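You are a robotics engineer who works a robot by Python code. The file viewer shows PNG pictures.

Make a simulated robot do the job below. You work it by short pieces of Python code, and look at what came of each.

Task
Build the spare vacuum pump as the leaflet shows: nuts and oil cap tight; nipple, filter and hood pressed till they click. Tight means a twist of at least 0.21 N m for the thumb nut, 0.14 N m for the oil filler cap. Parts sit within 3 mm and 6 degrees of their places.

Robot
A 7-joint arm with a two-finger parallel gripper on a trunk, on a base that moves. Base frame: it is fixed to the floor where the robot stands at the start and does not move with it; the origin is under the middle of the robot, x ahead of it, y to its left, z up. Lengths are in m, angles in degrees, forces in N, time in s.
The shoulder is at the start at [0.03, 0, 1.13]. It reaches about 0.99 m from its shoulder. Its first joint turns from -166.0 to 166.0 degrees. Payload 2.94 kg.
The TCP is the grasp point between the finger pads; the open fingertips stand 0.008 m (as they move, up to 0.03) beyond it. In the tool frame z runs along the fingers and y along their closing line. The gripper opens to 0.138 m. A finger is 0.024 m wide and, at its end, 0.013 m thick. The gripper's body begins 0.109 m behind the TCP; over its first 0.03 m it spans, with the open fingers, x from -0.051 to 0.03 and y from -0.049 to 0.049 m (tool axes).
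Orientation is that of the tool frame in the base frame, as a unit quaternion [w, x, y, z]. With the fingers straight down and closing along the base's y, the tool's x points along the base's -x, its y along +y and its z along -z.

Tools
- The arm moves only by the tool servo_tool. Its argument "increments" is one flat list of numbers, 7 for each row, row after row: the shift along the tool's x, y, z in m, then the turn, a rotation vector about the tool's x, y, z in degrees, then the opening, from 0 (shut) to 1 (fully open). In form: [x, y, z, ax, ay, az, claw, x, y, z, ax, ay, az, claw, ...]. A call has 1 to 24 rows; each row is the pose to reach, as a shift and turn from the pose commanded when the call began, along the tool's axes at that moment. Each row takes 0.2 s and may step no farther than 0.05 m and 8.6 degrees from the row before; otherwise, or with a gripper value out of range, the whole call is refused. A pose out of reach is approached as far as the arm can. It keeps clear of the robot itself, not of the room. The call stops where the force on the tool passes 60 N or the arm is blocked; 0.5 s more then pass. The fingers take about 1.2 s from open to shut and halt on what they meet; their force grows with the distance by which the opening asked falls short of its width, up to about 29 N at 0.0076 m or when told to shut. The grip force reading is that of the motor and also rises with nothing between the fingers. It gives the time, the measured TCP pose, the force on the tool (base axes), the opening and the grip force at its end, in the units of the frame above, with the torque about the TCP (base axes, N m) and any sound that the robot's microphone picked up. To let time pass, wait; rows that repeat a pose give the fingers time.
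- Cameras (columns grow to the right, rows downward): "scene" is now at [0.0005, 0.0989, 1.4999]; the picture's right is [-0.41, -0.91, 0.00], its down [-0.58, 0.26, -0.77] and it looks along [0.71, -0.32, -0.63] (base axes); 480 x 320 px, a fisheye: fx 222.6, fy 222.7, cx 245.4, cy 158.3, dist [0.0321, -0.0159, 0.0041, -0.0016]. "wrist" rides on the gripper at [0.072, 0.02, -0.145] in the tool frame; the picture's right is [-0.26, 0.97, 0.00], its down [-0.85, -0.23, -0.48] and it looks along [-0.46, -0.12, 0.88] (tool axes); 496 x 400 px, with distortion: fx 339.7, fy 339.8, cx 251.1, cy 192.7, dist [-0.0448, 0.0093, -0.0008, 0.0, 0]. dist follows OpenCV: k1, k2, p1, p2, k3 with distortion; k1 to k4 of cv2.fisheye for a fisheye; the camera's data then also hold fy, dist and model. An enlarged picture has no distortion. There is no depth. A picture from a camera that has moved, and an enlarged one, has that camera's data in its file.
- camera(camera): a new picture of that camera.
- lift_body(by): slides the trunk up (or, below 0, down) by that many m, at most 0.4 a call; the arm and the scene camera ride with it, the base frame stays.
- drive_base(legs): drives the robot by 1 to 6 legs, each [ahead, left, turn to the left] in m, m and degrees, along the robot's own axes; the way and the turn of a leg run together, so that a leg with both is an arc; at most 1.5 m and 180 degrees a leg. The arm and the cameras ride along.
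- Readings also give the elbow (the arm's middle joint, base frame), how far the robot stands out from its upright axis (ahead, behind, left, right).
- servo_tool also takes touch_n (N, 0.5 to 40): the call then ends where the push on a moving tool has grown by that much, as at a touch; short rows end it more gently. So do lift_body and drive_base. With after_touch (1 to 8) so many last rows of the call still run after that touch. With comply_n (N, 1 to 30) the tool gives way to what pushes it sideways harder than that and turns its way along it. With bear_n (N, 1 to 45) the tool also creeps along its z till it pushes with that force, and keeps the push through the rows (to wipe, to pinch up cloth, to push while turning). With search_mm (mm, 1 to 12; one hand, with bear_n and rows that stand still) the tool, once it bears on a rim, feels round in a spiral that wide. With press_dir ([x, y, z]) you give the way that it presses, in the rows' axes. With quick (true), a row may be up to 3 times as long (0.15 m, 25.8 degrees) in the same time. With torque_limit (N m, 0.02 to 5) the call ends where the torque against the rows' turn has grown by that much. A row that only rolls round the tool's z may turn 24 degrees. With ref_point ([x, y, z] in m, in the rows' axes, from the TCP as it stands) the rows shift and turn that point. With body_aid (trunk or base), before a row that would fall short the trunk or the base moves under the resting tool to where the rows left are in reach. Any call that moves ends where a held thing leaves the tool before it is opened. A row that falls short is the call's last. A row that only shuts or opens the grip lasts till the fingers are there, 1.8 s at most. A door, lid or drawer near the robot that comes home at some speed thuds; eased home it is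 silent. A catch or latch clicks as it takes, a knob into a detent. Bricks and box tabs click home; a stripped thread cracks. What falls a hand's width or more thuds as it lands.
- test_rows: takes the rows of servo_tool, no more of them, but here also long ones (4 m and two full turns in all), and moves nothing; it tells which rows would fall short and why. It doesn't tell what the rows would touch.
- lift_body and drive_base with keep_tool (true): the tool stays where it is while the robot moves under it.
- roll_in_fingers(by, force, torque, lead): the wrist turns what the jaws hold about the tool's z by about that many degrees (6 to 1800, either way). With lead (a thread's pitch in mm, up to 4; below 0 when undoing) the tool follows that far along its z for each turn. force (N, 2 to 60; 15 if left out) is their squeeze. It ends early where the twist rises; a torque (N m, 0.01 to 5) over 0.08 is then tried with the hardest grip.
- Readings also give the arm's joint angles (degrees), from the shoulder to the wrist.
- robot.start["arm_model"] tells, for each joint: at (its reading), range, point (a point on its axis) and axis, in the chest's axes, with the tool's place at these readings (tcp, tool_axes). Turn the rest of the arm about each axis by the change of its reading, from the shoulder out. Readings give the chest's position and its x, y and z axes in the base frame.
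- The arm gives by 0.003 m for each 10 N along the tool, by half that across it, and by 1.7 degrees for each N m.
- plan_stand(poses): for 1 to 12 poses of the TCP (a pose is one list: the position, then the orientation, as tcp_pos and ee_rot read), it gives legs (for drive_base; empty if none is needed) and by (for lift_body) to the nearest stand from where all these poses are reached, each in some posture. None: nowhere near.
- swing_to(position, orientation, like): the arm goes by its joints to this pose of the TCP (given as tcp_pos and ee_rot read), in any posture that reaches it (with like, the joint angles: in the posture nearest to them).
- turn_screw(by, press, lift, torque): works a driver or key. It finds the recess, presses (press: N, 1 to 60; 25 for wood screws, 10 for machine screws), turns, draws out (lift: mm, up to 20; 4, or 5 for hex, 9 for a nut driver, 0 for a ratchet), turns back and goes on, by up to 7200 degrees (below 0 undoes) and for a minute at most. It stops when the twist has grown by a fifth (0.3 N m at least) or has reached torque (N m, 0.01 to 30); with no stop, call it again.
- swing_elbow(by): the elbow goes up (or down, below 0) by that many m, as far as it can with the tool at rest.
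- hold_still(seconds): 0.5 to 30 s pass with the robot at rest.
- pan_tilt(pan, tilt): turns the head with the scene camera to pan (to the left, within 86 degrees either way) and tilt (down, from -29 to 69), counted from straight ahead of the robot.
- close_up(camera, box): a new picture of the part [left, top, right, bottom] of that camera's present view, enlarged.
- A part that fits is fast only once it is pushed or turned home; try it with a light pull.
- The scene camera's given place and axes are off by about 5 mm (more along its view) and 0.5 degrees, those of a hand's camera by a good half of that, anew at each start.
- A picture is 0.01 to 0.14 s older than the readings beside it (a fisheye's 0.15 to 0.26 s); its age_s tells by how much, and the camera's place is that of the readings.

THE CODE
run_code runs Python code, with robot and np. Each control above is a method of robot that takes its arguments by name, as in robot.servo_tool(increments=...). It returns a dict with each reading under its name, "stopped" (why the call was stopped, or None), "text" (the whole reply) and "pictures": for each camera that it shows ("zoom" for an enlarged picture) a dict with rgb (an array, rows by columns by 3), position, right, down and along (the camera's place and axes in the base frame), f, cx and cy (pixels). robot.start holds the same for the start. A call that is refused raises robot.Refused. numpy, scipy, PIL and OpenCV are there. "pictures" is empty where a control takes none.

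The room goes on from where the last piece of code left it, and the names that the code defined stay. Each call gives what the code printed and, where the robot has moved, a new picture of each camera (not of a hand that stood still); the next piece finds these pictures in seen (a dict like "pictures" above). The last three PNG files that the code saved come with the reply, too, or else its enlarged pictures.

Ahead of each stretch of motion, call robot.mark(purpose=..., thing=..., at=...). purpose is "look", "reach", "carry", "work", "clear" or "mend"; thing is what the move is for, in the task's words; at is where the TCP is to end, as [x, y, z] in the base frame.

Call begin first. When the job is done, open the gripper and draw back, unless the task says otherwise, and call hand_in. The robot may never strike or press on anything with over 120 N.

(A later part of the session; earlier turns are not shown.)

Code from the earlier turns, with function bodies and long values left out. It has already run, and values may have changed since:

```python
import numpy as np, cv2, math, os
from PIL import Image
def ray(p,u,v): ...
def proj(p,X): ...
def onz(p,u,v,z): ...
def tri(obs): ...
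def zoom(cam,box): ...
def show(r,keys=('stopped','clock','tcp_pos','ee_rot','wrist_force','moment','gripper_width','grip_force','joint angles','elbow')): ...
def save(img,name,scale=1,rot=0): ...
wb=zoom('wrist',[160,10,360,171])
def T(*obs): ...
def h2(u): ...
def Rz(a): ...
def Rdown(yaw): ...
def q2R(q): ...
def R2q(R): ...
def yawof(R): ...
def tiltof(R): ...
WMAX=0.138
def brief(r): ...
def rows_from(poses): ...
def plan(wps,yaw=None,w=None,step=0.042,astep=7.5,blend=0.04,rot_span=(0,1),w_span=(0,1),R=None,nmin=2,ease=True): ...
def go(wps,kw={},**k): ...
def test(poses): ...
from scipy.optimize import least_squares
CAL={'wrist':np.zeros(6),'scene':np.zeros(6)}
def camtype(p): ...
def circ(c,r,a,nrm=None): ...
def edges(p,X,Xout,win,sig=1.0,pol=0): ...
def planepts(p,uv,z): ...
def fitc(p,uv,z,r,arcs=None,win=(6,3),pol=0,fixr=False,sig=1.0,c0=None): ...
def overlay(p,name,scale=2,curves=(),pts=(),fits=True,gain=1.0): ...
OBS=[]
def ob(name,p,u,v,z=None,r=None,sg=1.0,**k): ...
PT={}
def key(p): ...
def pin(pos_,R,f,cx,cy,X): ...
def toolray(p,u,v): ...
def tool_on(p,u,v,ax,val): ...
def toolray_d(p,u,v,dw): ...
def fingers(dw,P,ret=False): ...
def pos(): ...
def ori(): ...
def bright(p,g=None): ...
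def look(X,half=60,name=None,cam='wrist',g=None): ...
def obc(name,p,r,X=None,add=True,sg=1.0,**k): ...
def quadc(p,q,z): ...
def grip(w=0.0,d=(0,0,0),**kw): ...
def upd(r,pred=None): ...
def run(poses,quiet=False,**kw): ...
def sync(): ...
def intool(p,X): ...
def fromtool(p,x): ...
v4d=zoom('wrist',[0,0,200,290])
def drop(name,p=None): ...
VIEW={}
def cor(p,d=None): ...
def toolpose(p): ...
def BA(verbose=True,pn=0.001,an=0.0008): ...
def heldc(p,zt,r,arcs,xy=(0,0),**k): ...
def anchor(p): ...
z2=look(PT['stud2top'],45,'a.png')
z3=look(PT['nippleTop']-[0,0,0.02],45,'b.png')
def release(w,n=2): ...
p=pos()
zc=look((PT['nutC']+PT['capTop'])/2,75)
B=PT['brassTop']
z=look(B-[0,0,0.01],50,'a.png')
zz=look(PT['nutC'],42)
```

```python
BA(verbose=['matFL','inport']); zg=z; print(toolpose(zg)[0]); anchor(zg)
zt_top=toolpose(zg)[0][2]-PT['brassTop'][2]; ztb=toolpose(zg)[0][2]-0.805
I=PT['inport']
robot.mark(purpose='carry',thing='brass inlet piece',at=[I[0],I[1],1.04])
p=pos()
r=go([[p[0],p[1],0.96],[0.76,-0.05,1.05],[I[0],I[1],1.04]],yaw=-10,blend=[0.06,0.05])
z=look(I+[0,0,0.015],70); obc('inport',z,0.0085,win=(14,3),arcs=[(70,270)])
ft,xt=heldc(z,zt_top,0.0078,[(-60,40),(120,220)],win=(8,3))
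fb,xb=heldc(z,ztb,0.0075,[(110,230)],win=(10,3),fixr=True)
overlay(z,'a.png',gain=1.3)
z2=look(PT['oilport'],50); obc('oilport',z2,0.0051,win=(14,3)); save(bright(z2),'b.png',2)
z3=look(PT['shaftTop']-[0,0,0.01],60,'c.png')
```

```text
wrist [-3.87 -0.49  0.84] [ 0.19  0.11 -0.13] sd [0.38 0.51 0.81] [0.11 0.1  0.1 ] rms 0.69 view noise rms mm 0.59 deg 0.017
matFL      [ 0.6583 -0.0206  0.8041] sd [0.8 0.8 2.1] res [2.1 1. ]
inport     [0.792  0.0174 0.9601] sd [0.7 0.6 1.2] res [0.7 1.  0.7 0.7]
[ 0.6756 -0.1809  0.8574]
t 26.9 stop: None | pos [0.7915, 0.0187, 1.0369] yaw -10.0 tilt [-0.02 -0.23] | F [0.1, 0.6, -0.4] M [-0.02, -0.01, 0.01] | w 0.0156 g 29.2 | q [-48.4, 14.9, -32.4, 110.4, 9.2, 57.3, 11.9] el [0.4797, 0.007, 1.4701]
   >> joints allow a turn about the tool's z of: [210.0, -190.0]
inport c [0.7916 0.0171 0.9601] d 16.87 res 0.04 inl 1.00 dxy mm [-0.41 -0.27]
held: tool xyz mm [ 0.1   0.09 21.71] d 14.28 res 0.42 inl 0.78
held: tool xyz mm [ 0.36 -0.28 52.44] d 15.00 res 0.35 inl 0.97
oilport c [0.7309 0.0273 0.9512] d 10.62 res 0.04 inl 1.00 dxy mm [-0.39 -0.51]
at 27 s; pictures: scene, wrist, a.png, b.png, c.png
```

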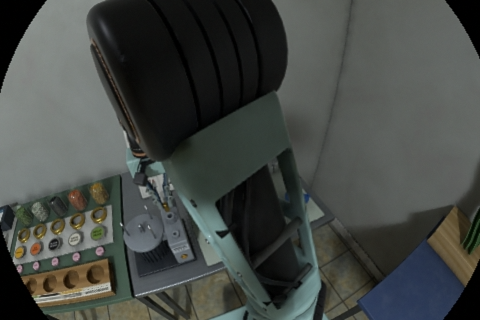

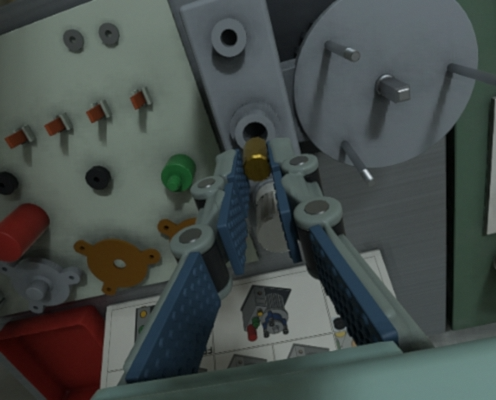

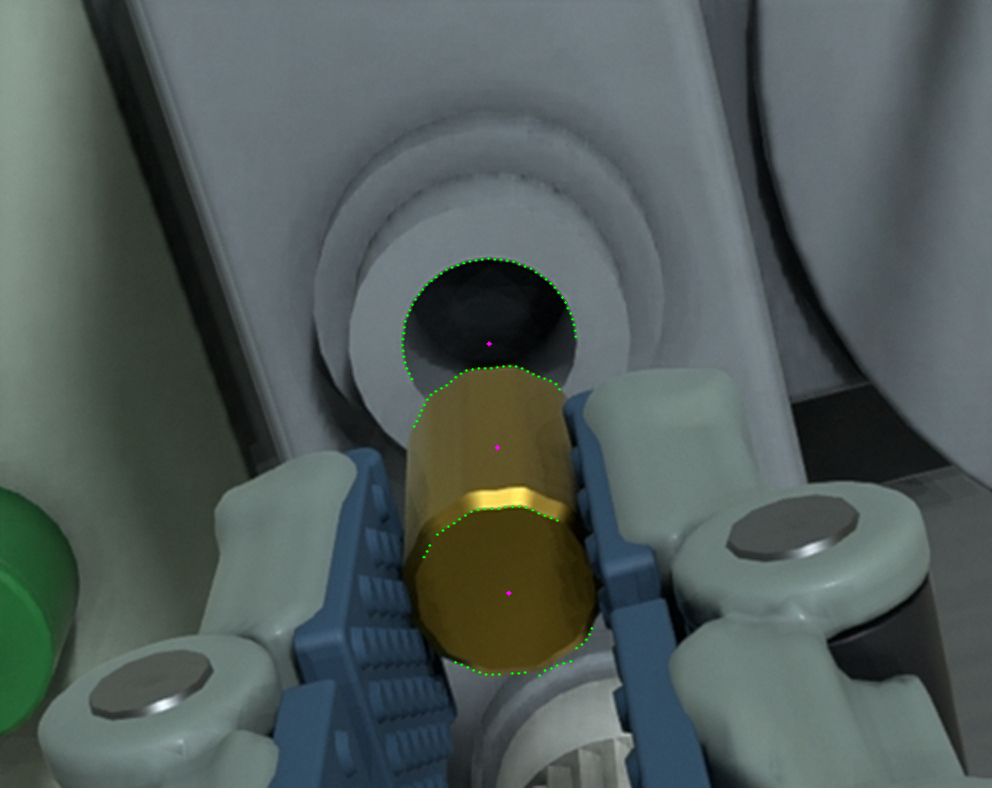

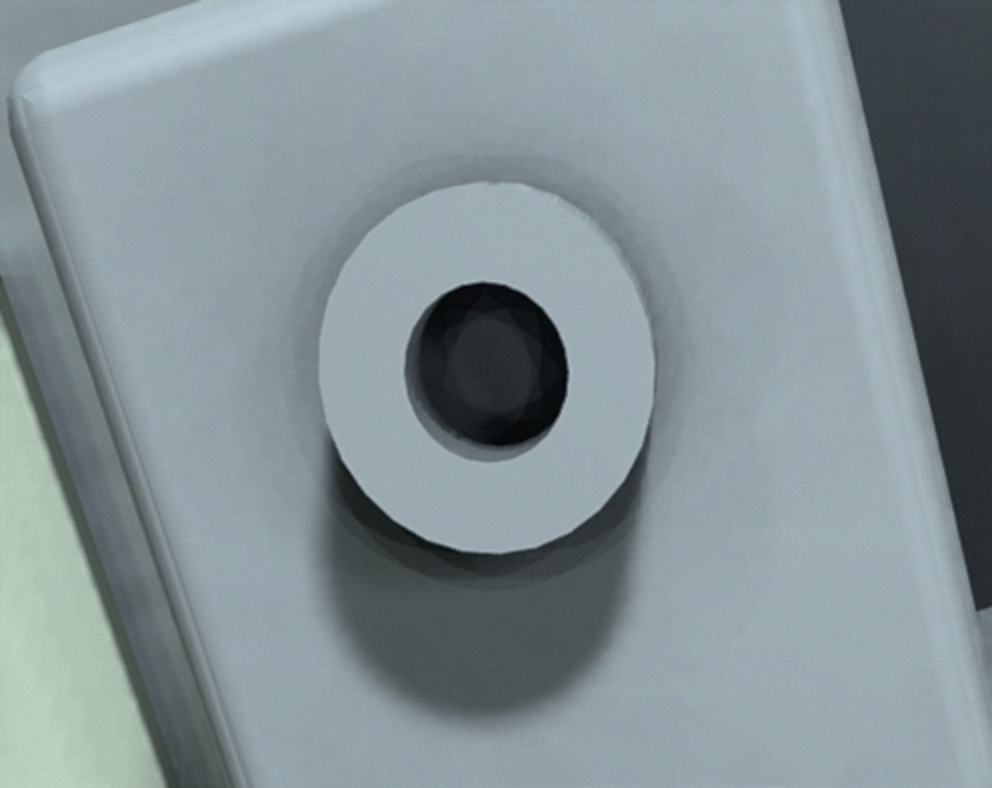

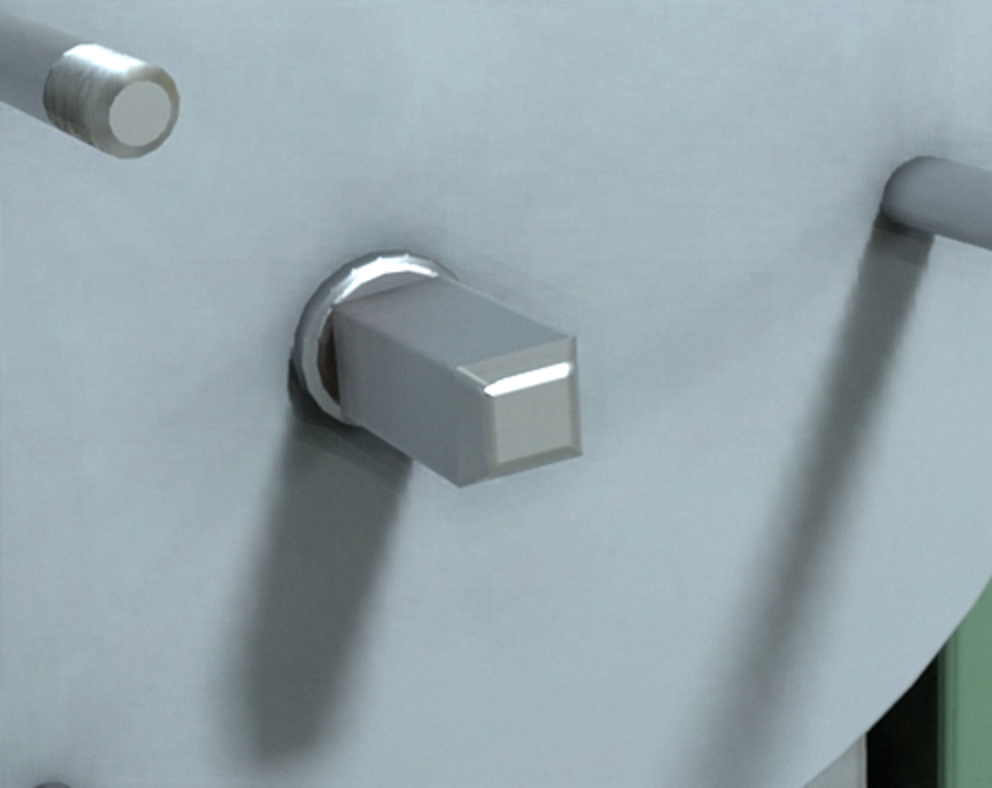

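```python
ob('stud1top',z3,140,113,0.9944,0.002,win=(3,2)); ob('shaftTop',z3,532,419)
zsh=z3
z4=look(PT['stud2top'],42); f=obc('stud2top',z4,0.002,win=(10,3),add=False); overlay(z4,'a.png',gain=1.3)
z5=look([0.818,0.1636,0.96],50,'b.png')
z6=look(PT['nutA'],42); obc('nutA',z6,0.0033,win=(10,3))
z7=look((PT['washerA']+PT['washerB'])/2,50)
for n in('washerA','washerB'): obc(n,z7,0.0035,win=(10,3))
z8=look(PT['pBC'],62,'c.png')
```

```text
stud1top c [0.7651 0.0863 0.9944] d 3.95 res 0.00 inl 1.00 shift [-0.4  0.2]
stud2top c [0.8401 0.0737 0.9944] d 3.95 res 0.12 inl 0.89 dxy mm [-0.16 -0.42]
nutA c [ 0.8043 -0.1949  0.8228] d 6.61 res 0.31 inl 0.95 dxy mm [ 0.08 -0.15]
washerA c [ 0.6791 -0.0921  0.8104] d 6.98 res 0.08 inl 0.98 dxy mm [ 0.13 -0.39]
washerB c [ 0.6678 -0.1286  0.8103] d 6.93 res 0.16 inl 0.92 dxy mm [ 0.11 -0.28]
at 27 s; pictures: a.png, b.png, c.png
```

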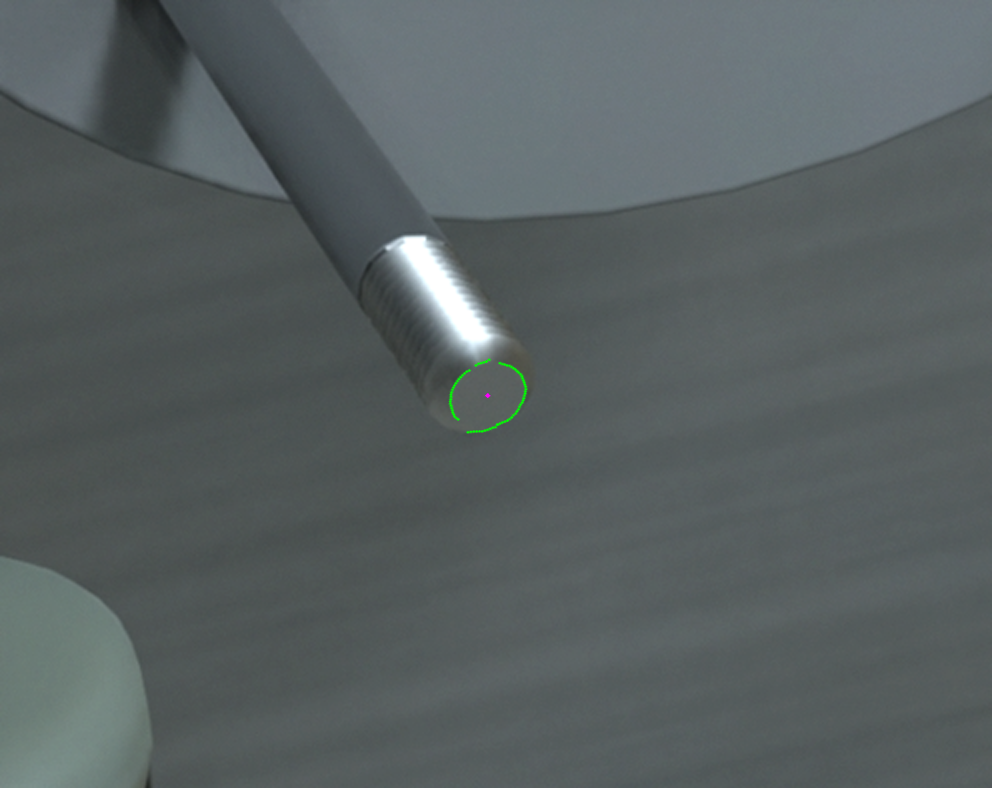

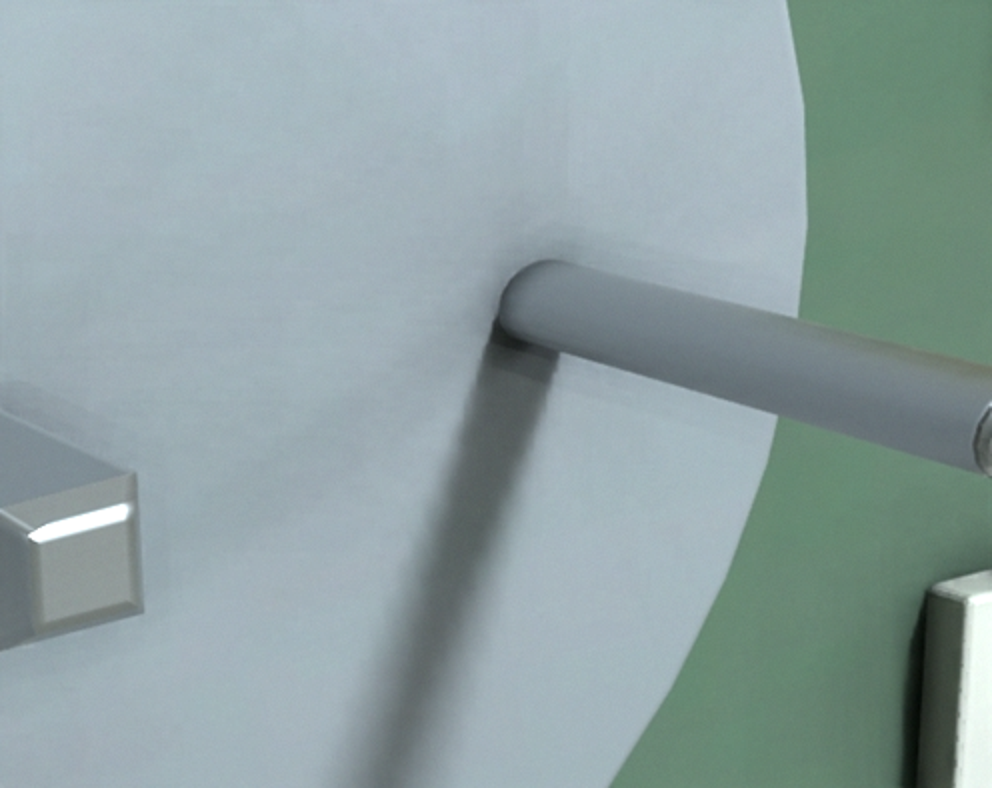

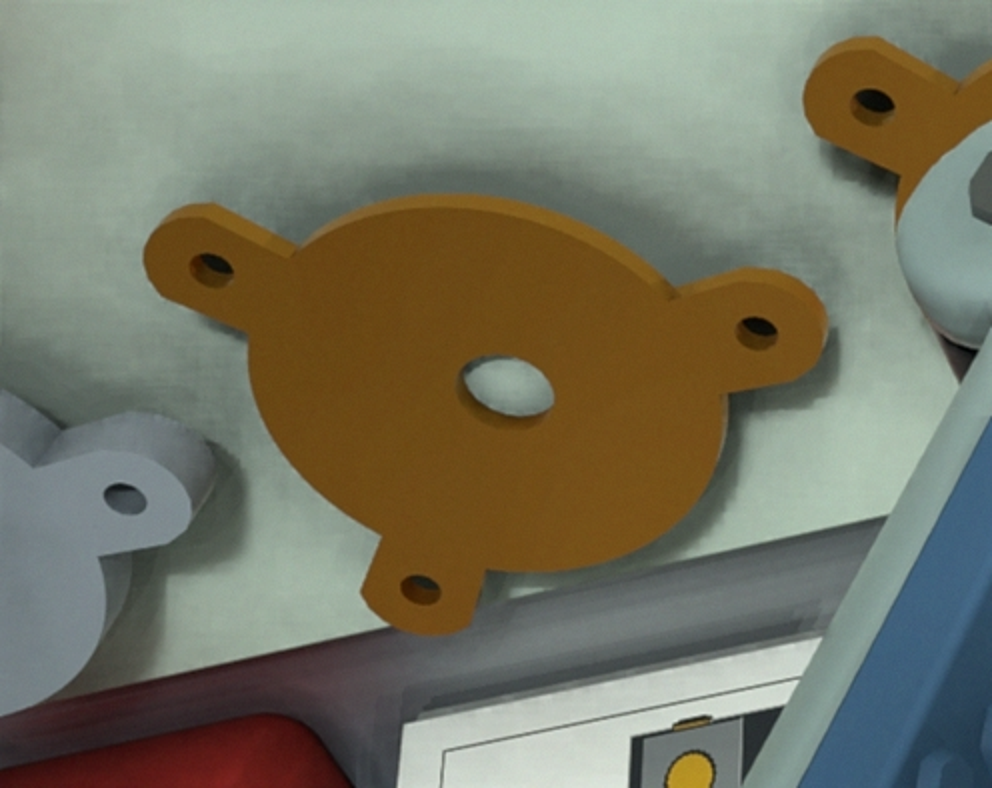

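```python
OBS.append(dict(n='stud2top',p=z4,uv=f['uv'],sg=1))
ob('pBH1',z8,211,269);ob('pBH3',z8,757,333);ob('pBH2',z8,421,589);ob('pAH1',z8,872,106);ob('pBC',z8,506,392);ob('coverH3',z8,125,499)
ob('stud3bot',z5,538,301,sg=3)
BA(verbose=['inport','oilport','stud1top','stud2top','shaftTop','stud3bot','collar','pBC','matFL'])
anchor(z)
d=PT['inport']-fromtool(z,[0.0002,-0.0001,ztb]); print(d)
tg=pos()+d*[1,1,0]; zin=PT['inport'][2]+ztb
robot.mark(purpose='carry',thing='brass inlet piece',at=[tg[0],tg[1],PT['inport'][2]+0.031])
r=go([[tg[0],tg[1],zin+0.004]],yaw=-10,step=0.015)
r=go([[tg[0],tg[1],PT['inport'][2]+0.027]],step=0.004,ease=False,kw=dict(touch_n=3))
z=look(PT['inport'],60,'a.png')
```

```text
wrist [-3.79 -0.42  0.84] [ 0.21  0.08 -0.14] sd [0.34 0.48 0.81] [0.1  0.09 0.09] rms 0.74 view noise rms mm 0.57 deg 0.020
pBC        [ 0.921  -0.245   0.8245] sd [0.7 0.6 1.1] res [1.  1.  0.6 1.8 1.2]
matFL      [ 0.6581 -0.0209  0.8042] sd [0.8 0.7 2. ] res [2.1 1. ]
stud1top   [0.7652 0.0866 0.9947] sd [0.6 0.6 1.2] res [0.5 1.4 0.2]
stud3bot   [0.8171 0.1634 0.9239] sd [0.9 0.8 1.4] res [1.1 2.3 0.8]
shaftTop   [0.8084 0.1157 0.9606] sd [0.7 0.7 1.3] res [1.7 0.7 0.6 0.4]
inport     [0.7919 0.0173 0.9596] sd [0.6 0.5 1.1] res [0.7 1.  0.8 0.4 0.7]
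oilport    [0.7309 0.0276 0.9515] sd [0.6 0.5 1.2] res [0.6 0.7 0.1]
stud2top   [0.8401 0.0739 0.9947] sd [0.7 0.6 1.2] res [1.  2.2 0.1 0.5]
collar     [0.8509 0.0074 0.9456] sd [0.8 0.6 1.8] res [0.4 0.3 0.1]
[-0.0011 -0.0003 -0.0263]
t 27.7 stop: None | pos [0.792, 0.0185, 1.015] yaw -10.0 tilt [-0.02 -0.23] | F [-0.3, 0.4, 0.2] M [-0.01, 0.04, -0.02] | w 0.0156 g 28.9 | q [-47.7, 16.5, -31.7, 112.5, 10.4, 53.9, 10.9] el [0.4884, 0.0105, 1.4677]
   >> joints allow a turn about the tool's z of: [210.0, -190.0]
t 29.0 stop: stopped in row 4: the force on the tool changed by as much as was asked; the commanded pose now lies on the row's line, as far along as the tool got | pos [0.7904, 0.0195, 1.0076] yaw -10.0 tilt [-0.13 -0.22] | F [-0.1, 0.7, 0.3] M [0.04, -0.03, 0.04] | w 0.0156 g 29.3 | q [-47.3, 17.2, -31.3, 113.0, 10.9, 52.9, 10.5] el [0.4945, 0.0111, 1.4632]
   >> joints allow a turn about the tool's z of: [210.0, -190.0]
   >> stopped in row 4: the force on the tool changed by as much as was asked; the commanded pose now lies on the row's line, as far along as the tool got
at 29 s; pictures: scene, wrist, a.png
```

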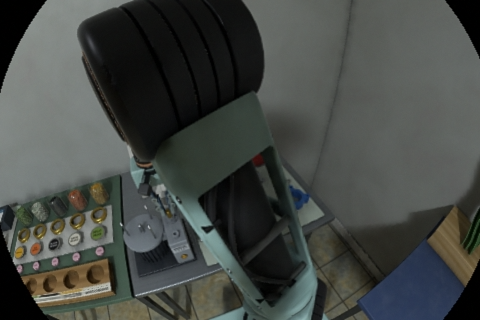

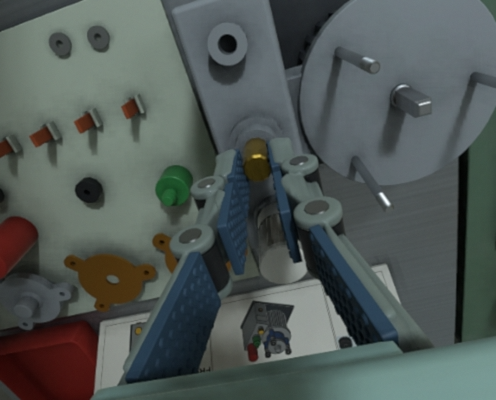

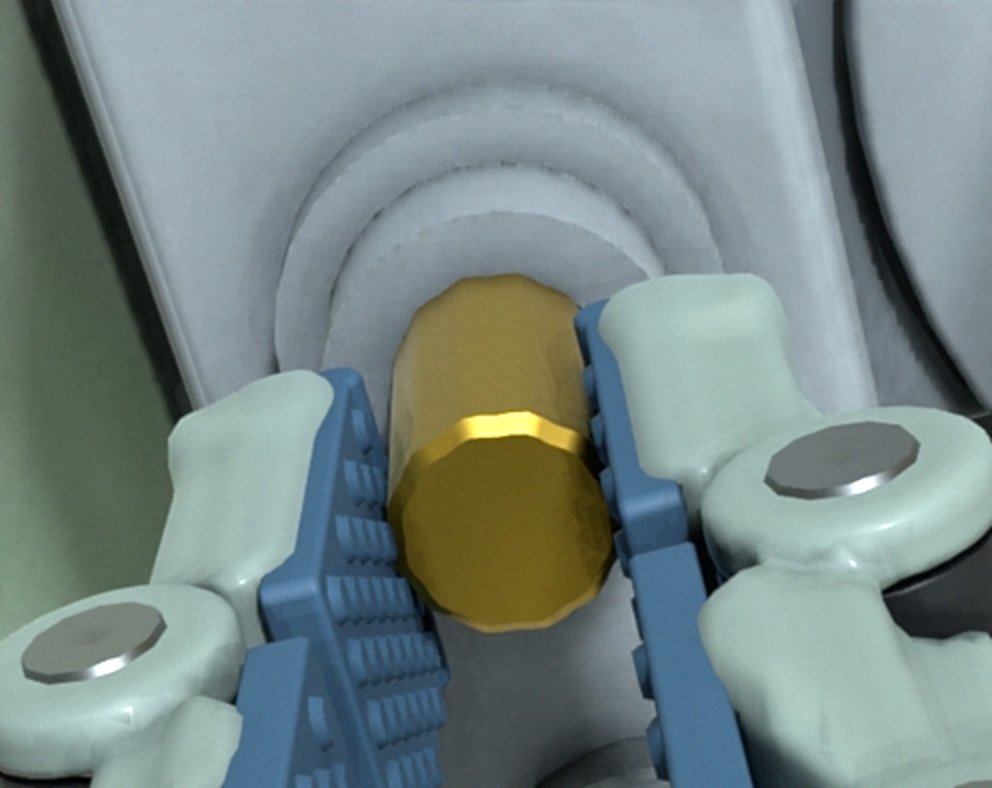

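```python
RAD=dict(oilport=0.0053,inport=0.0084,stud1top=0.00198,stud2top=0.00198,stud3top=0.00198,washerA=0.0035,washerB=0.0035,washerC=0.0035,nutA=0.0033,nutB=0.0033,nutC=0.0033,ringH1=0.00375,ringH2=0.00375,ringH3=0.00375,coverH1=0.00375,coverH2=0.00375,coverH3=0.00375)
def locate(names,sheet='b.png',add=True):
    """fit the known round marks in enlarged pictures, then solve this view's own error"""
    p0=sync(); obs=[];tiles=[]
    for n in names:
        u,v=proj(cor(p0),PT[n])[0]
        if not(8<u<488 and 8<v<392): print(n,'out of view'); continue
        z=look(PT[n],42); r=RAD[n]; pr=r*z['f']/np.linalg.norm(PT[n]-z['position'])
        best=None; off=0.0008
        for dx in (-2,-1,0,1,2):
            for dy in (-2,-1,0,1,2):
                c=PT[n]+[dx*off,dy*off,0]; a=np.arange(0,360,10.)
                e,m,ok=edges(z,circ(c,r,a),circ(c,r*1.05,a),min(5,pr*0.3))
                sc=np.sqrt(m*ok).mean()
                if best is None or sc>best[0]: best=(sc,c)
        f=fitc(z,None,PT[n][2],r,c0=best[1],win=(min(6,pr*0.3),3,2))
        good=abs(f['r']/r-1)<0.07 and f['inl']>0.6
        print('  ',n,'d %.2f inl %.2f'%(f['r']*2e3,f['inl']),'dxy',np.round((f['c']-PT[n])[:2]*1e3,2),'' if good else 'REJECTED')
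        im=bright(z).copy()
        for e in f['E']: cv2.circle(im,(int(round(e[0])),int(round(e[1]))),0,(0,255,0) if good else (255,0,0),-1)
        cu,cv=np.round(f['uv']).astype(int); im=np.pad(im,((110,110),(110,110),(0,0))); tiles.append(im[np.clip(cv,0,390):,np.clip(cu,0,490):][:220,:220])
        if good: obs.append(dict(n=n,p=z,uv=f['uv'],sg=1.0))
    if sheet and tiles: Image.fromarray(np.hstack(tiles)).save(sheet)
    solveview(p0,obs)
    if add: OBS.extend(obs)
    return p0
def solveview(p0,obs=None):
    if obs is None: obs=[o for o in OBS if key(o['p'])==key(p0) and o['n'] in PT]
    def f(x):
        res=[x[:3]/0.001,x[3:]/0.0005]
        for o in obs: res.append((proj(cor(o['p'],CAL['wrist']+x),PT[o['n']])[0]-o['uv'])/o['p']['f']*1500/(0.5*o['sg']))
        return np.concatenate(res)
    s=least_squares(f,np.zeros(6),loss='soft_l1',f_scale=2,x_scale=1e-3); VIEW[key(p0)]=s.x
    C=np.sqrt(np.diag(np.linalg.inv(s.jac.T@s.jac)))
    t,R=toolpose(p0); print('view: tool',t,'yaw %.2f'%yawof(R),'tilt',np.round(tiltof(R),2),'corr mm',np.round(s.x[:3]*1e3,2),'sd',np.round(C[:3]*1e3,2),'res',np.round(np.linalg.norm(s.fun[6:].reshape(-1,2),axis=1),1))
p=locate(['oilport','stud1top','stud2top','nutA','washerA','washerB'])
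ft,xt=heldc(z,zt_top,0.0071,[(0,360)],win=(8,3))
fb,xb=heldc(z,ztb,0.0075,[(110,230)],win=(10,3),fixr=True)
print('top',ft['c'],'bottom',fb['c'],'port',PT['inport'])
a=np.arange(0,361,5.)
overlay(z,'a.png',curves=[circ(PT['inport'],0.0084,a),circ(PT['inport'],0.01365,a)])
```

```text
oilport d 10.65 inl 1.00 dxy [-0.23  0.78] 
   stud1top d 3.95 inl 1.00 dxy [-0.24  0.75] 
   stud2top d 3.92 inl 1.00 dxy [-0.3   0.77] 
   nutA d 6.59 inl 0.91 dxy [-0.17  0.6 ] 
   washerA d 7.07 inl 1.00 dxy [-0.21  0.63] 
   washerB d 7.10 inl 1.00 dxy [-0.15  0.65] 
view: tool [0.7914 0.0176 1.0092] yaw -10.12 tilt [-0.01 -0.21] corr mm [-0.64  0.52  0.23] sd [0.09 0.09 0.09] res [0.6 0.2 0.4 0.4 0.5 0.5]
held: tool xyz mm [ 0.16  0.11 21.71] d 14.18 res 0.75 inl 0.65
held: tool xyz mm [ 0.23 -0.3  52.44] d 15.00 res 0.63 inl 0.87
top [0.7912 0.0177 0.9874] bottom [0.7911 0.0172 0.9567] port [0.7919 0.0173 0.9596]
at 29 s; pictures: b.png, a.png
```

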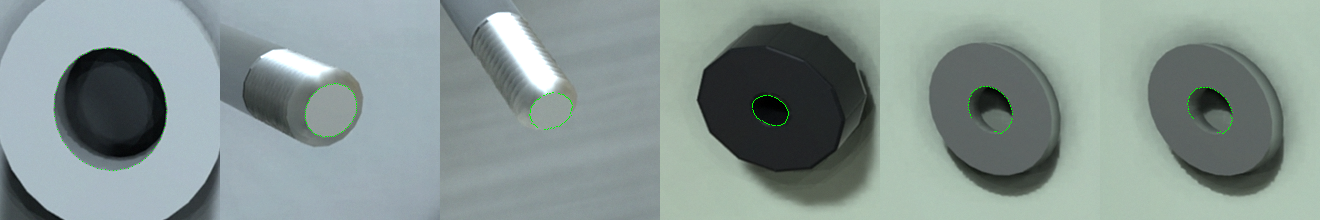

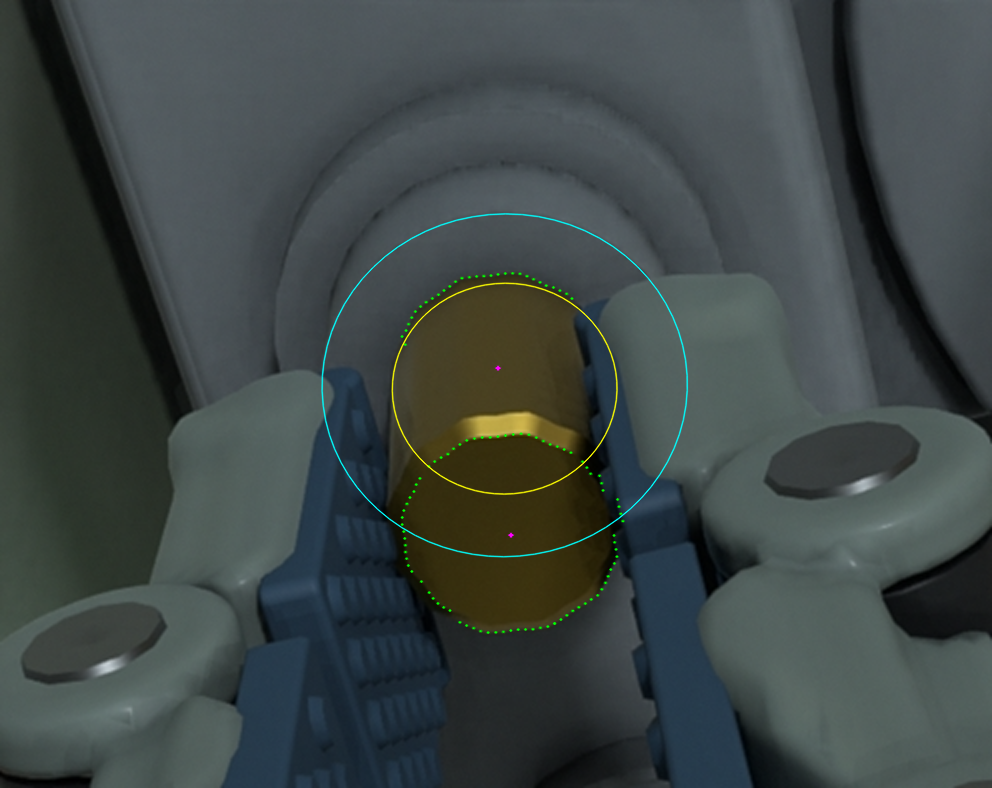

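```python
ZM=0.8068
ztb=toolpose(z)[0][2]-PT['inport'][2]
z['_fits']=[]
fb,xb=heldc(z,ztb,0.0079,[(100,230)],win=(10,3),fixr=True)
print(fb['c']-PT['inport'])
def cyl_sides(p,xy,r,z0,z1,n=12):
    """the two silhouette lines of an upright cylinder"""
    o=cor(p)['position']; d=np.array(xy[:2])-o[:2]; D=np.linalg.norm(d); a0=math.atan2(-d[1],-d[0]); da=math.acos(r/D); out=[]
    for s in(1,-1):
        u=np.array([math.cos(a0+s*da),math.sin(a0+s*da)]); zz=np.linspace(z0,z1,n)
        out.append((np.c_[np.tile(np.array(xy[:2])+r*u,(n,1)),zz],np.c_[np.tile(np.array(xy[:2])+r*1.05*u,(n,1)),zz]))
    return out
c=fb['c']
for H in (0.028,):
    overlay(z,'a.png',curves=[circ(c,0.0079,a),circ(c+[0,0,H],0.0071,a),circ(c+[0,0,H-0.0008],0.0079,a)]+[s[0] for s in cyl_sides(z,c,0.0079,c[2],c[2]+H)],gain=1.6)
```

```text
held: tool xyz mm [ 0.71 -0.04 49.58] d 15.80 res 0.42 inl 0.93
[-0.0013  0.0002  0.    ]
at 29 s; pictures: a.png
```

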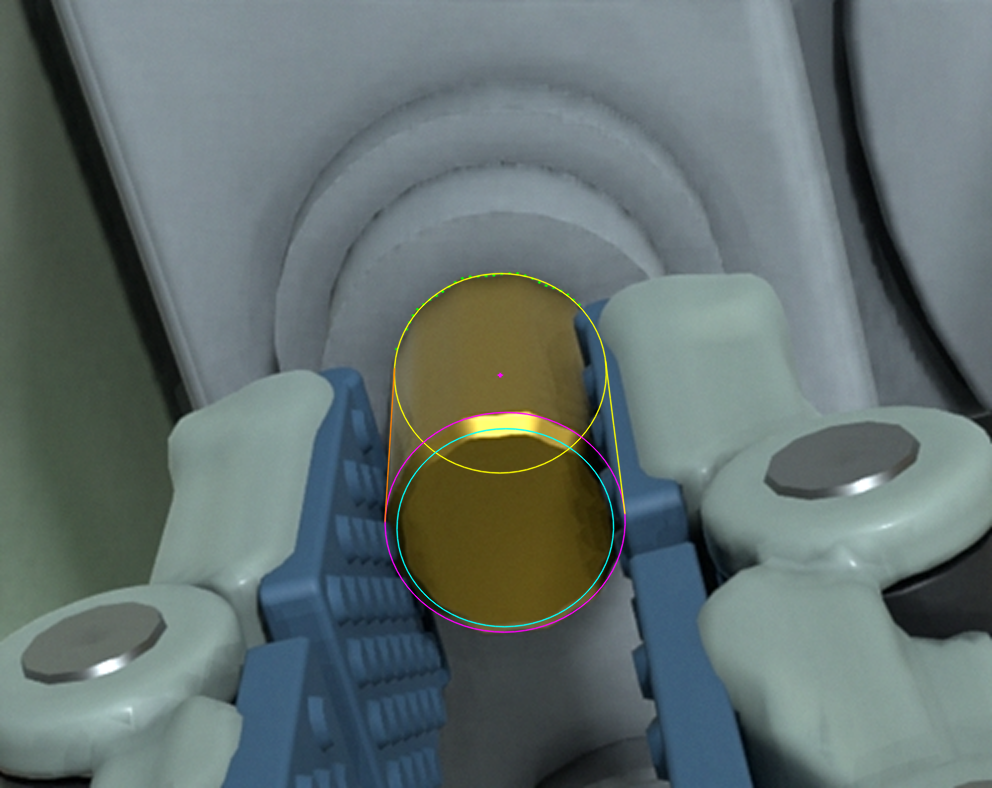

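```python
anchor(z)
tg=pos()+[0.0012,-0.0002,0]
poses=[(tg+[0,0,0.0006],ori(),0),(tg+[0,0,0.0003],ori(),0)]+[(tg-[0,0,dz],ori(),0) for dz in (0.002,0.005,0.009,0.013,0.017,0.020,0.023)]
r=run(poses,touch_n=3.5)
z=look(PT['inport'],60,'a.png')
p=locate(['oilport','stud1top','stud2top','nutA','washerA','washerB'],sheet=None)
```

```text
t 31.5 stop: stopped in row 9: the force on the tool changed by as much as was asked; the commanded pose now lies on the row's line, as far along as the tool got | pos [0.7916, 0.0182, 0.9887] yaw -10.0 tilt [ 0.1  -0.12] | F [-0.4, -0.3, 1.4] M [-0.02, -0.04, 0.0] | w 0.0156 g 28.6 | q [-46.3, 19.0, -30.5, 114.3, 12.3, 49.8, 9.2] el [0.4995, 0.014, 1.461]
   >> joints allow a turn about the tool's z of: [210.0, -200.0]
   >> stopped in row 9: the force on the tool changed by as much as was asked; the commanded pose now lies on the row's line, as far along as the tool got
   oilport d 10.66 inl 1.00 dxy [-1.33 -0.33] 
   stud1top d 4.28 inl 0.90 dxy [-1.12 -0.02] REJECTED
   stud2top d 3.95 inl 0.98 dxy [-1.19 -0.08] 
   nutA d 6.65 inl 0.94 dxy [-0.96 -1.02] 
   washerA d 7.11 inl 1.00 dxy [-1.36 -0.92] 
   washerB d 7.13 inl 1.00 dxy [-1.34 -1.04] 
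view: tool [0.7924 0.0172 0.9896] yaw -10.13 tilt [ 0.16 -0.15] corr mm [0.63 0.84 0.88] sd [0.1  0.09 0.09] res [0.8 0.7 0.3 0.7 0.8]
at 32 s; pictures: scene, wrist, a.png
```

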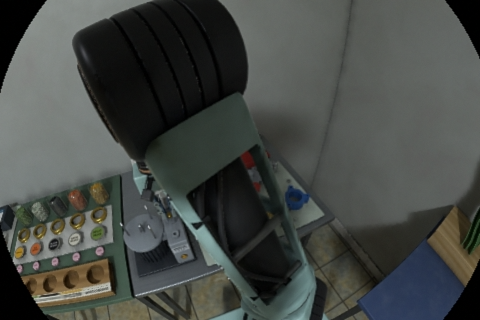

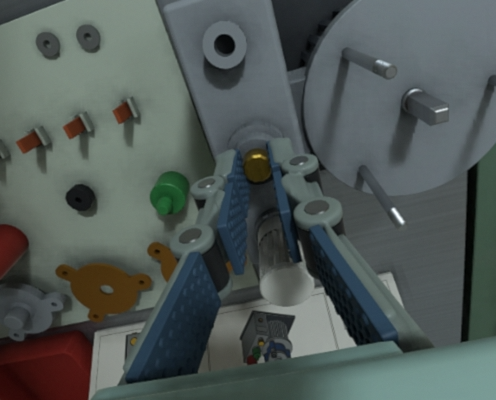

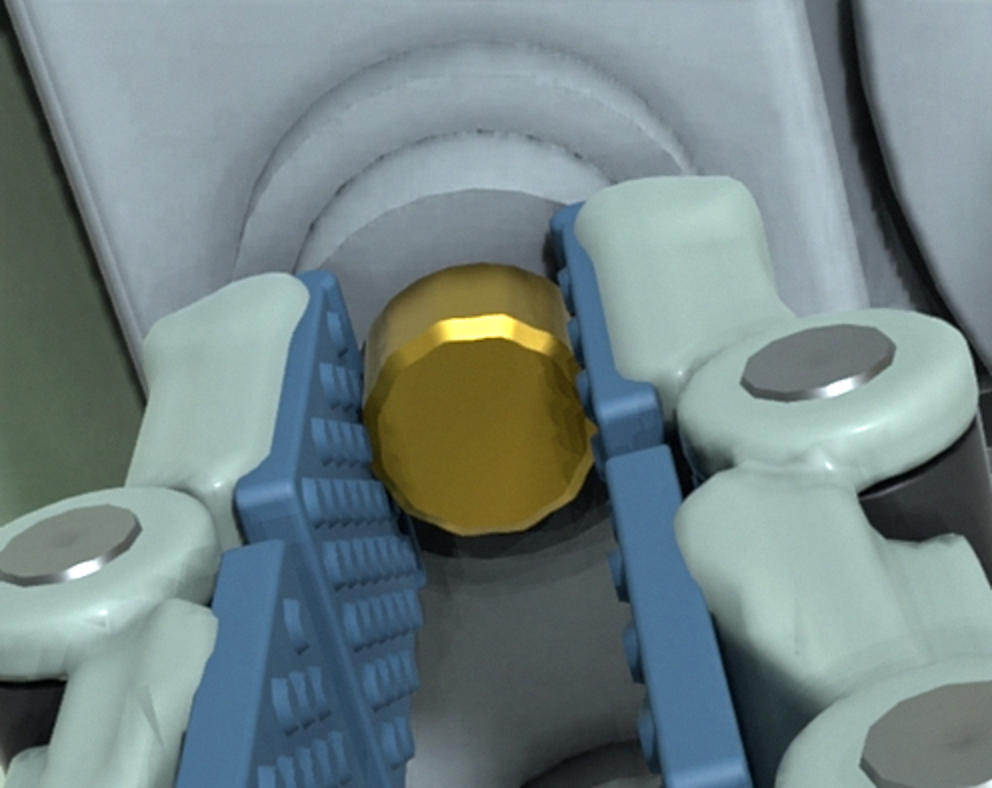

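```python
anchor(z)
robot.mark(purpose='clear',thing='brass inlet piece',at=list(pos()+[0,0,0.03]))
r=run([(pos()+[0,0,0.0005],ori(),0.028/WMAX)]*3)
z=look(PT['inport'],60,'a.png')
```

```text
t 32.5 stop: None | pos [0.7916, 0.0182, 0.9887] yaw -10.0 tilt [ 0.1  -0.12] | F [0.0, 0.2, 1.3] M [0.01, -0.01, 0.0] | w 0.0285 g 0.1 | q [-46.3, 19.0, -30.5, 114.3, 12.3, 49.8, 9.2] el [0.4995, 0.014, 1.461]
   >> mean force: [-0.07, 0.23, 0.14]
   >> joints allow a turn about the tool's z of: [210.0, -200.0]
at 33 s; pictures: scene, wrist, a.png
```

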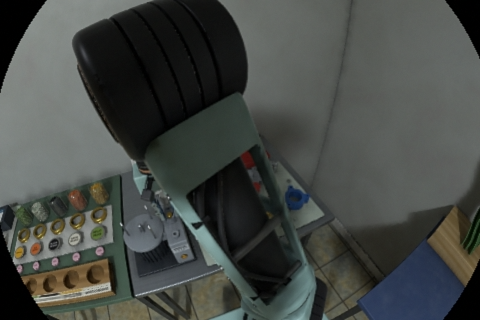

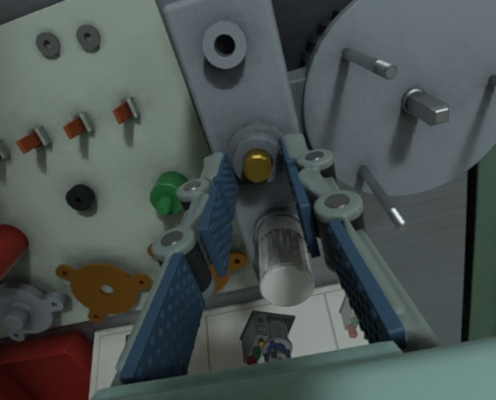

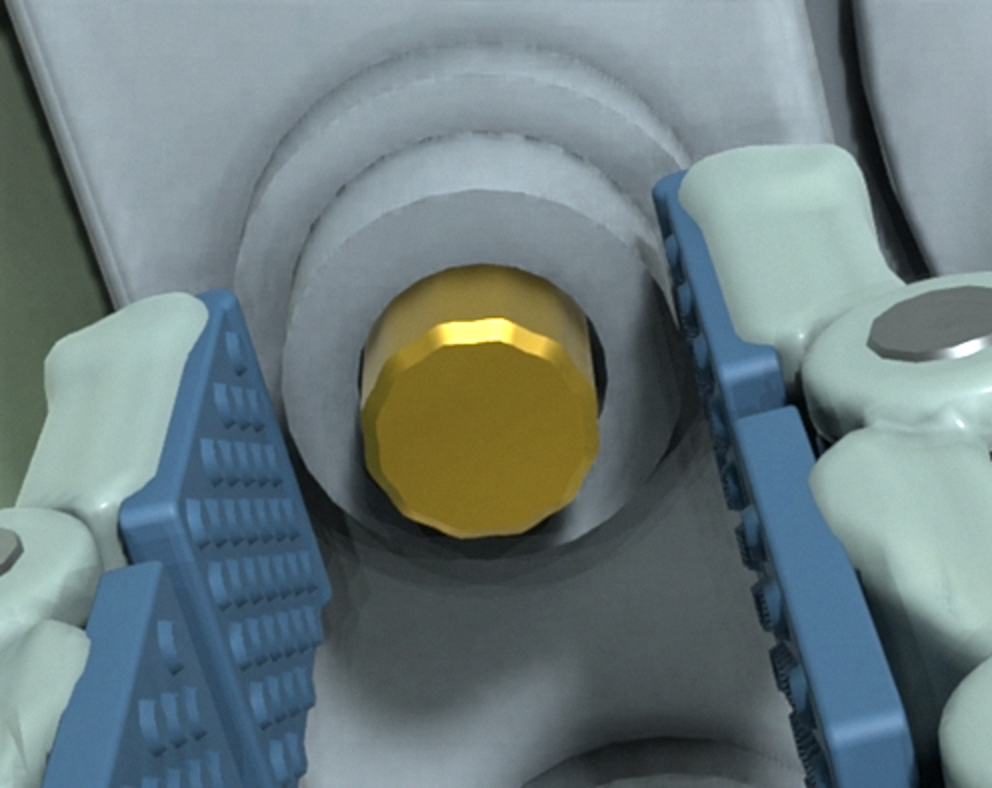

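```python
C=np.array([0.7125,-0.3125,0.831])
robot.mark(purpose='reach',thing='oil filler cap',at=[C[0],C[1],0.89])
p=pos()
r=go([[p[0],p[1],1.04],[0.72,-0.28,0.97],[C[0],C[1],0.89]],yaw=-10,w=0.046,w_span=(0.2,0.7),blend=[0.025,0.06])
z=look(C-[0,0,0.008],55,'a.png')
p=locate(['nutC','nutB','nutA','ringH1','ringH2','ringH3','washerB','washerC'])
```

```text
t 35.6 stop: None | pos [0.7104, -0.3119, 0.8884] yaw -10.0 tilt [-0.22  0.13] | F [-0.5, 0.3, -0.5] M [-0.02, 0.01, 0.02] | w 0.0457 g 0.0 | q [0.8, 32.0, -31.6, 117.9, 27.1, 37.4, -50.7] el [0.585, -0.113, 1.4188]
   >> joints allow a turn about the tool's z of: [250.0, -200.0]
   nutC d 7.27 inl 0.83 dxy [-0.06  0.93] REJECTED
   nutB d 6.72 inl 1.00 dxy [0.72 0.98] 
   nutA d 6.68 inl 1.00 dxy [1.1  1.49] 
   ringH1 d 7.55 inl 1.00 dxy [0.15 0.79] 
   ringH2 d 7.52 inl 1.00 dxy [0.27 0.27] 
   ringH3 d 7.53 inl 1.00 dxy [0.41 0.25] 
washerB out of view
   washerC d 7.14 inl 1.00 dxy [0.66 0.04] 
view: tool [ 0.7111 -0.3133  0.8887] yaw -9.90 tilt [-0.11 -0.04] corr mm [-1.06 -0.06  0.99] sd [0.12 0.12 0.07] res [0.4 0.8 2.4 1.8 1.4 1.1]
at 36 s; pictures: scene, wrist, a.png, b.png
```

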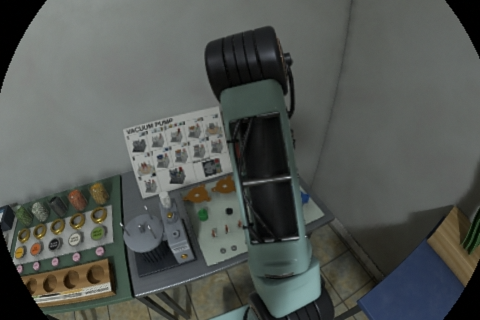

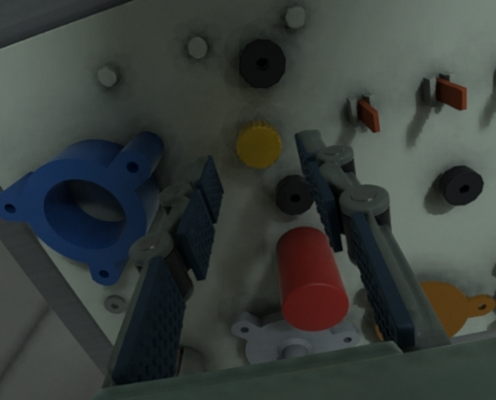

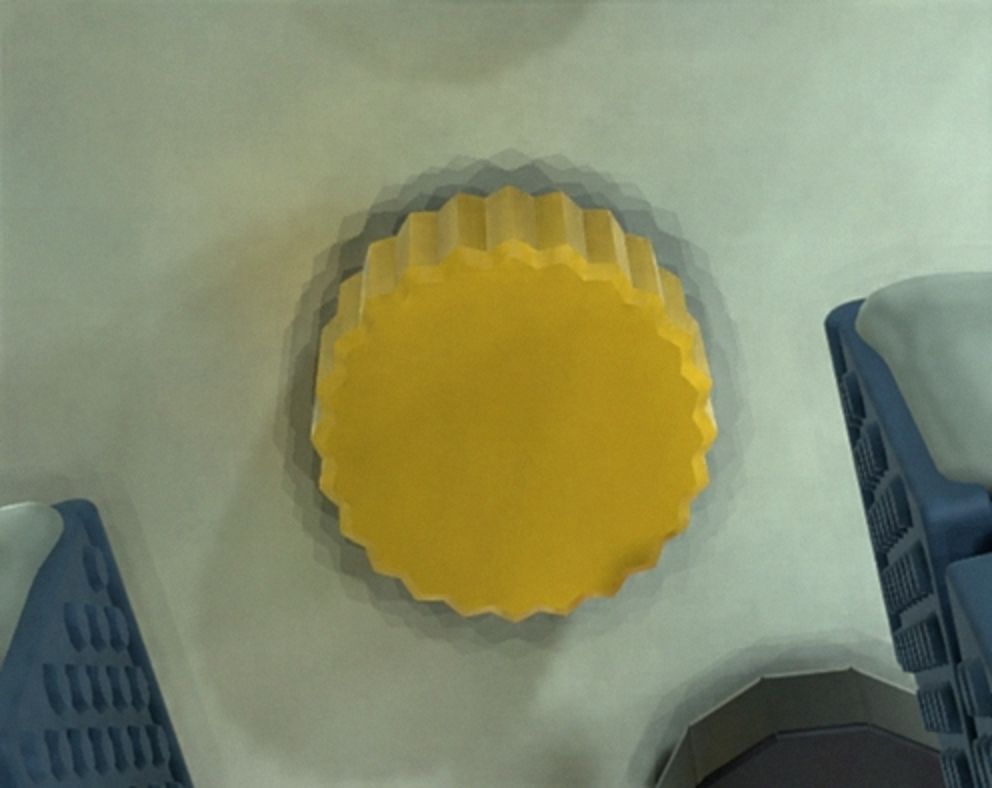

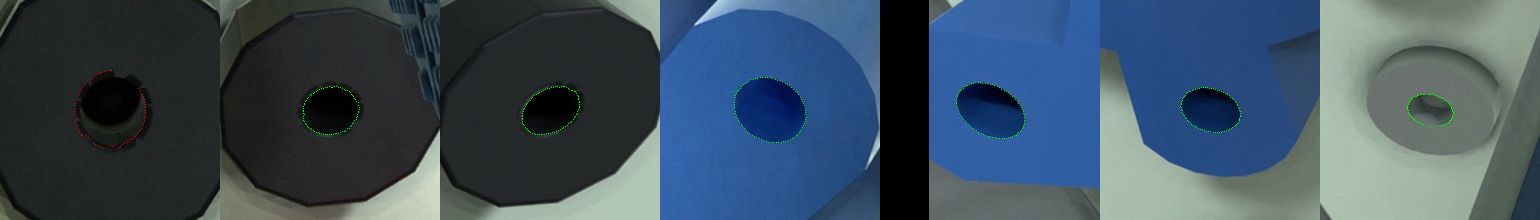

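```python
def quadob(name,p,pts,zz,sg=1.0):
    Q=planepts(p,[(h2(u),h2(v)) for u,v in pts],zz)
    s=least_squares(lambda x:np.linalg.norm(Q[:,:2]-x[:2],axis=1)-x[2],[*Q.mean(0)[:2],0.01],x_scale=1e-3)
    c=np.array([s.x[0],s.x[1],zz]); print(name,c,'d %.2f'%(s.x[2]*2e3),np.round(s.fun*1e3,2))
    OBS.append(dict(n=name,p=p,uv=proj(cor(p),c)[0],sg=sg))
quadob('capTop',z,[(311,439),(718,432),(515,621),(372,572),(657,568),(341,535),(690,530),(568,614),(463,615)],0.830)
quadob('capTop',zc,[(396,560),(536,676),(402,595),(452,653),(610,650),(505,673)],0.830,sg=2)
zh=look(PT['hoodTop'],60); obc('hoodTop',zh,0.022,arcs=[(-90,70)],win=(10,3),add=False)
zr=look([0.705,-0.44,0.8425],95); 
BA(verbose=['capTop','ringH1','ringH2','ringH3','nutB','nutC','washerC','hoodTop','inport'])
RC=(PT['ringH1']+PT['ringH2']+PT['ringH3'])/3; print('ring holes centre',RC,[ (np.linalg.norm(PT[n]-RC),np.degrees(np.arctan2(*(PT[n]-RC)[1::-1]))) for n in('ringH1','ringH2','ringH3')])
fb_=obc('ringBore',zr,0.028,X=RC,win=(25,10,3),add=False); fo=obc('ringOut',zr,0.042,X=RC,win=(10,3),add=False,arcs=[(-100,-40),(30,70),(140,200)])
overlay(zr,'a.png',gain=2.2)
c=PT['capTop']; z['_fits']=[]
overlay(z,'b.png',gain=1.8,curves=[circ(c-[0,0,h],0.0143,np.arange(100,240,5.)) for h in (0,0.010,0.012,0.014)])
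zc['_fits']=[]
overlay(zc,'c.png',gain=2.2,curves=[circ(c-[0,0,h],0.0143,np.arange(0,360,5.)) for h in (0,0.012,0.014)]+[circ([c[0],c[1],ZM],0.009,a)])
```

```text
capTop [ 0.713  -0.3126  0.83  ] d 29.22 [-0.08 -0.09 -0.1   0.16  0.1   0.07  0.13 -0.08 -0.12]
capTop [ 0.7135 -0.3136  0.83  ] d 28.70 [ 0.02 -0.03 -0.06  0.09  0.02 -0.03]
hoodTop c [ 0.8176 -0.3196  0.8705] d 43.94 res 0.21 inl 1.00 dxy mm [0.9  0.12]
wrist [-3.8  -0.48  0.83] [ 0.19  0.09 -0.16] sd [0.32 0.47 0.81] [0.09 0.08 0.09] rms 0.72 view noise rms mm 0.58 deg 0.025
washerC    [ 0.8031 -0.4973  0.8108] sd [0.7 0.7 1.1] res [0.4 0.3 0.4 0.4 0.3 0.3]
hoodTop    [ 0.8166 -0.3196  0.8708] sd [0.6 0.5 1.1] res [0.2 0.2 0.4]
ringH3     [ 0.7497 -0.4543  0.8426] sd [0.6 0.6 1. ] res [0.1 0.6 0.3 0.4 0.2]
nutB       [ 0.7605 -0.3059  0.8232] sd [0.5 0.5 1.1] res [0.2 0.2 0. ]
nutC       [ 0.6691 -0.2903  0.8232] sd [0.5 0.6 1.1] res [0.2 0.4 0.3 0.1]
capTop     [ 0.7124 -0.3121  0.8319] sd [0.5 0.5 1.1] res [0.9 1.4 0.1 0.8]
ringH1     [ 0.6873 -0.386   0.8427] sd [0.5 0.6 1. ] res [0.2 1.  0.4 0.3]
ringH2     [ 0.6773 -0.4777  0.8426] sd [0.6 0.7 1.1] res [0.3 0.2 0. ]
inport     [0.7917 0.0174 0.9595] sd [0.5 0.4 1.1] res [0.8 1.1 0.9 0.3 0.8]
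ring holes centre [ 0.7047 -0.4394  0.8427] [(np.float64(0.056104763836385525), np.float64(108.10320333445212)), (np.float64(0.047173302531853575), np.float64(-125.61409328813136)), (np.float64(0.047335550995110366), np.float64(-18.44611714766274))]
ringBore c [ 0.7032 -0.4351  0.8427] d 54.64 res 0.00 inl 1.00 dxy mm [-1.52  4.3 ]
ringOut c [ 0.7045 -0.4384  0.8427] d 86.43 res 0.51 inl 0.61 dxy mm [-0.28  1.  ]
at 36 s; pictures: a.png, b.png, c.png
```

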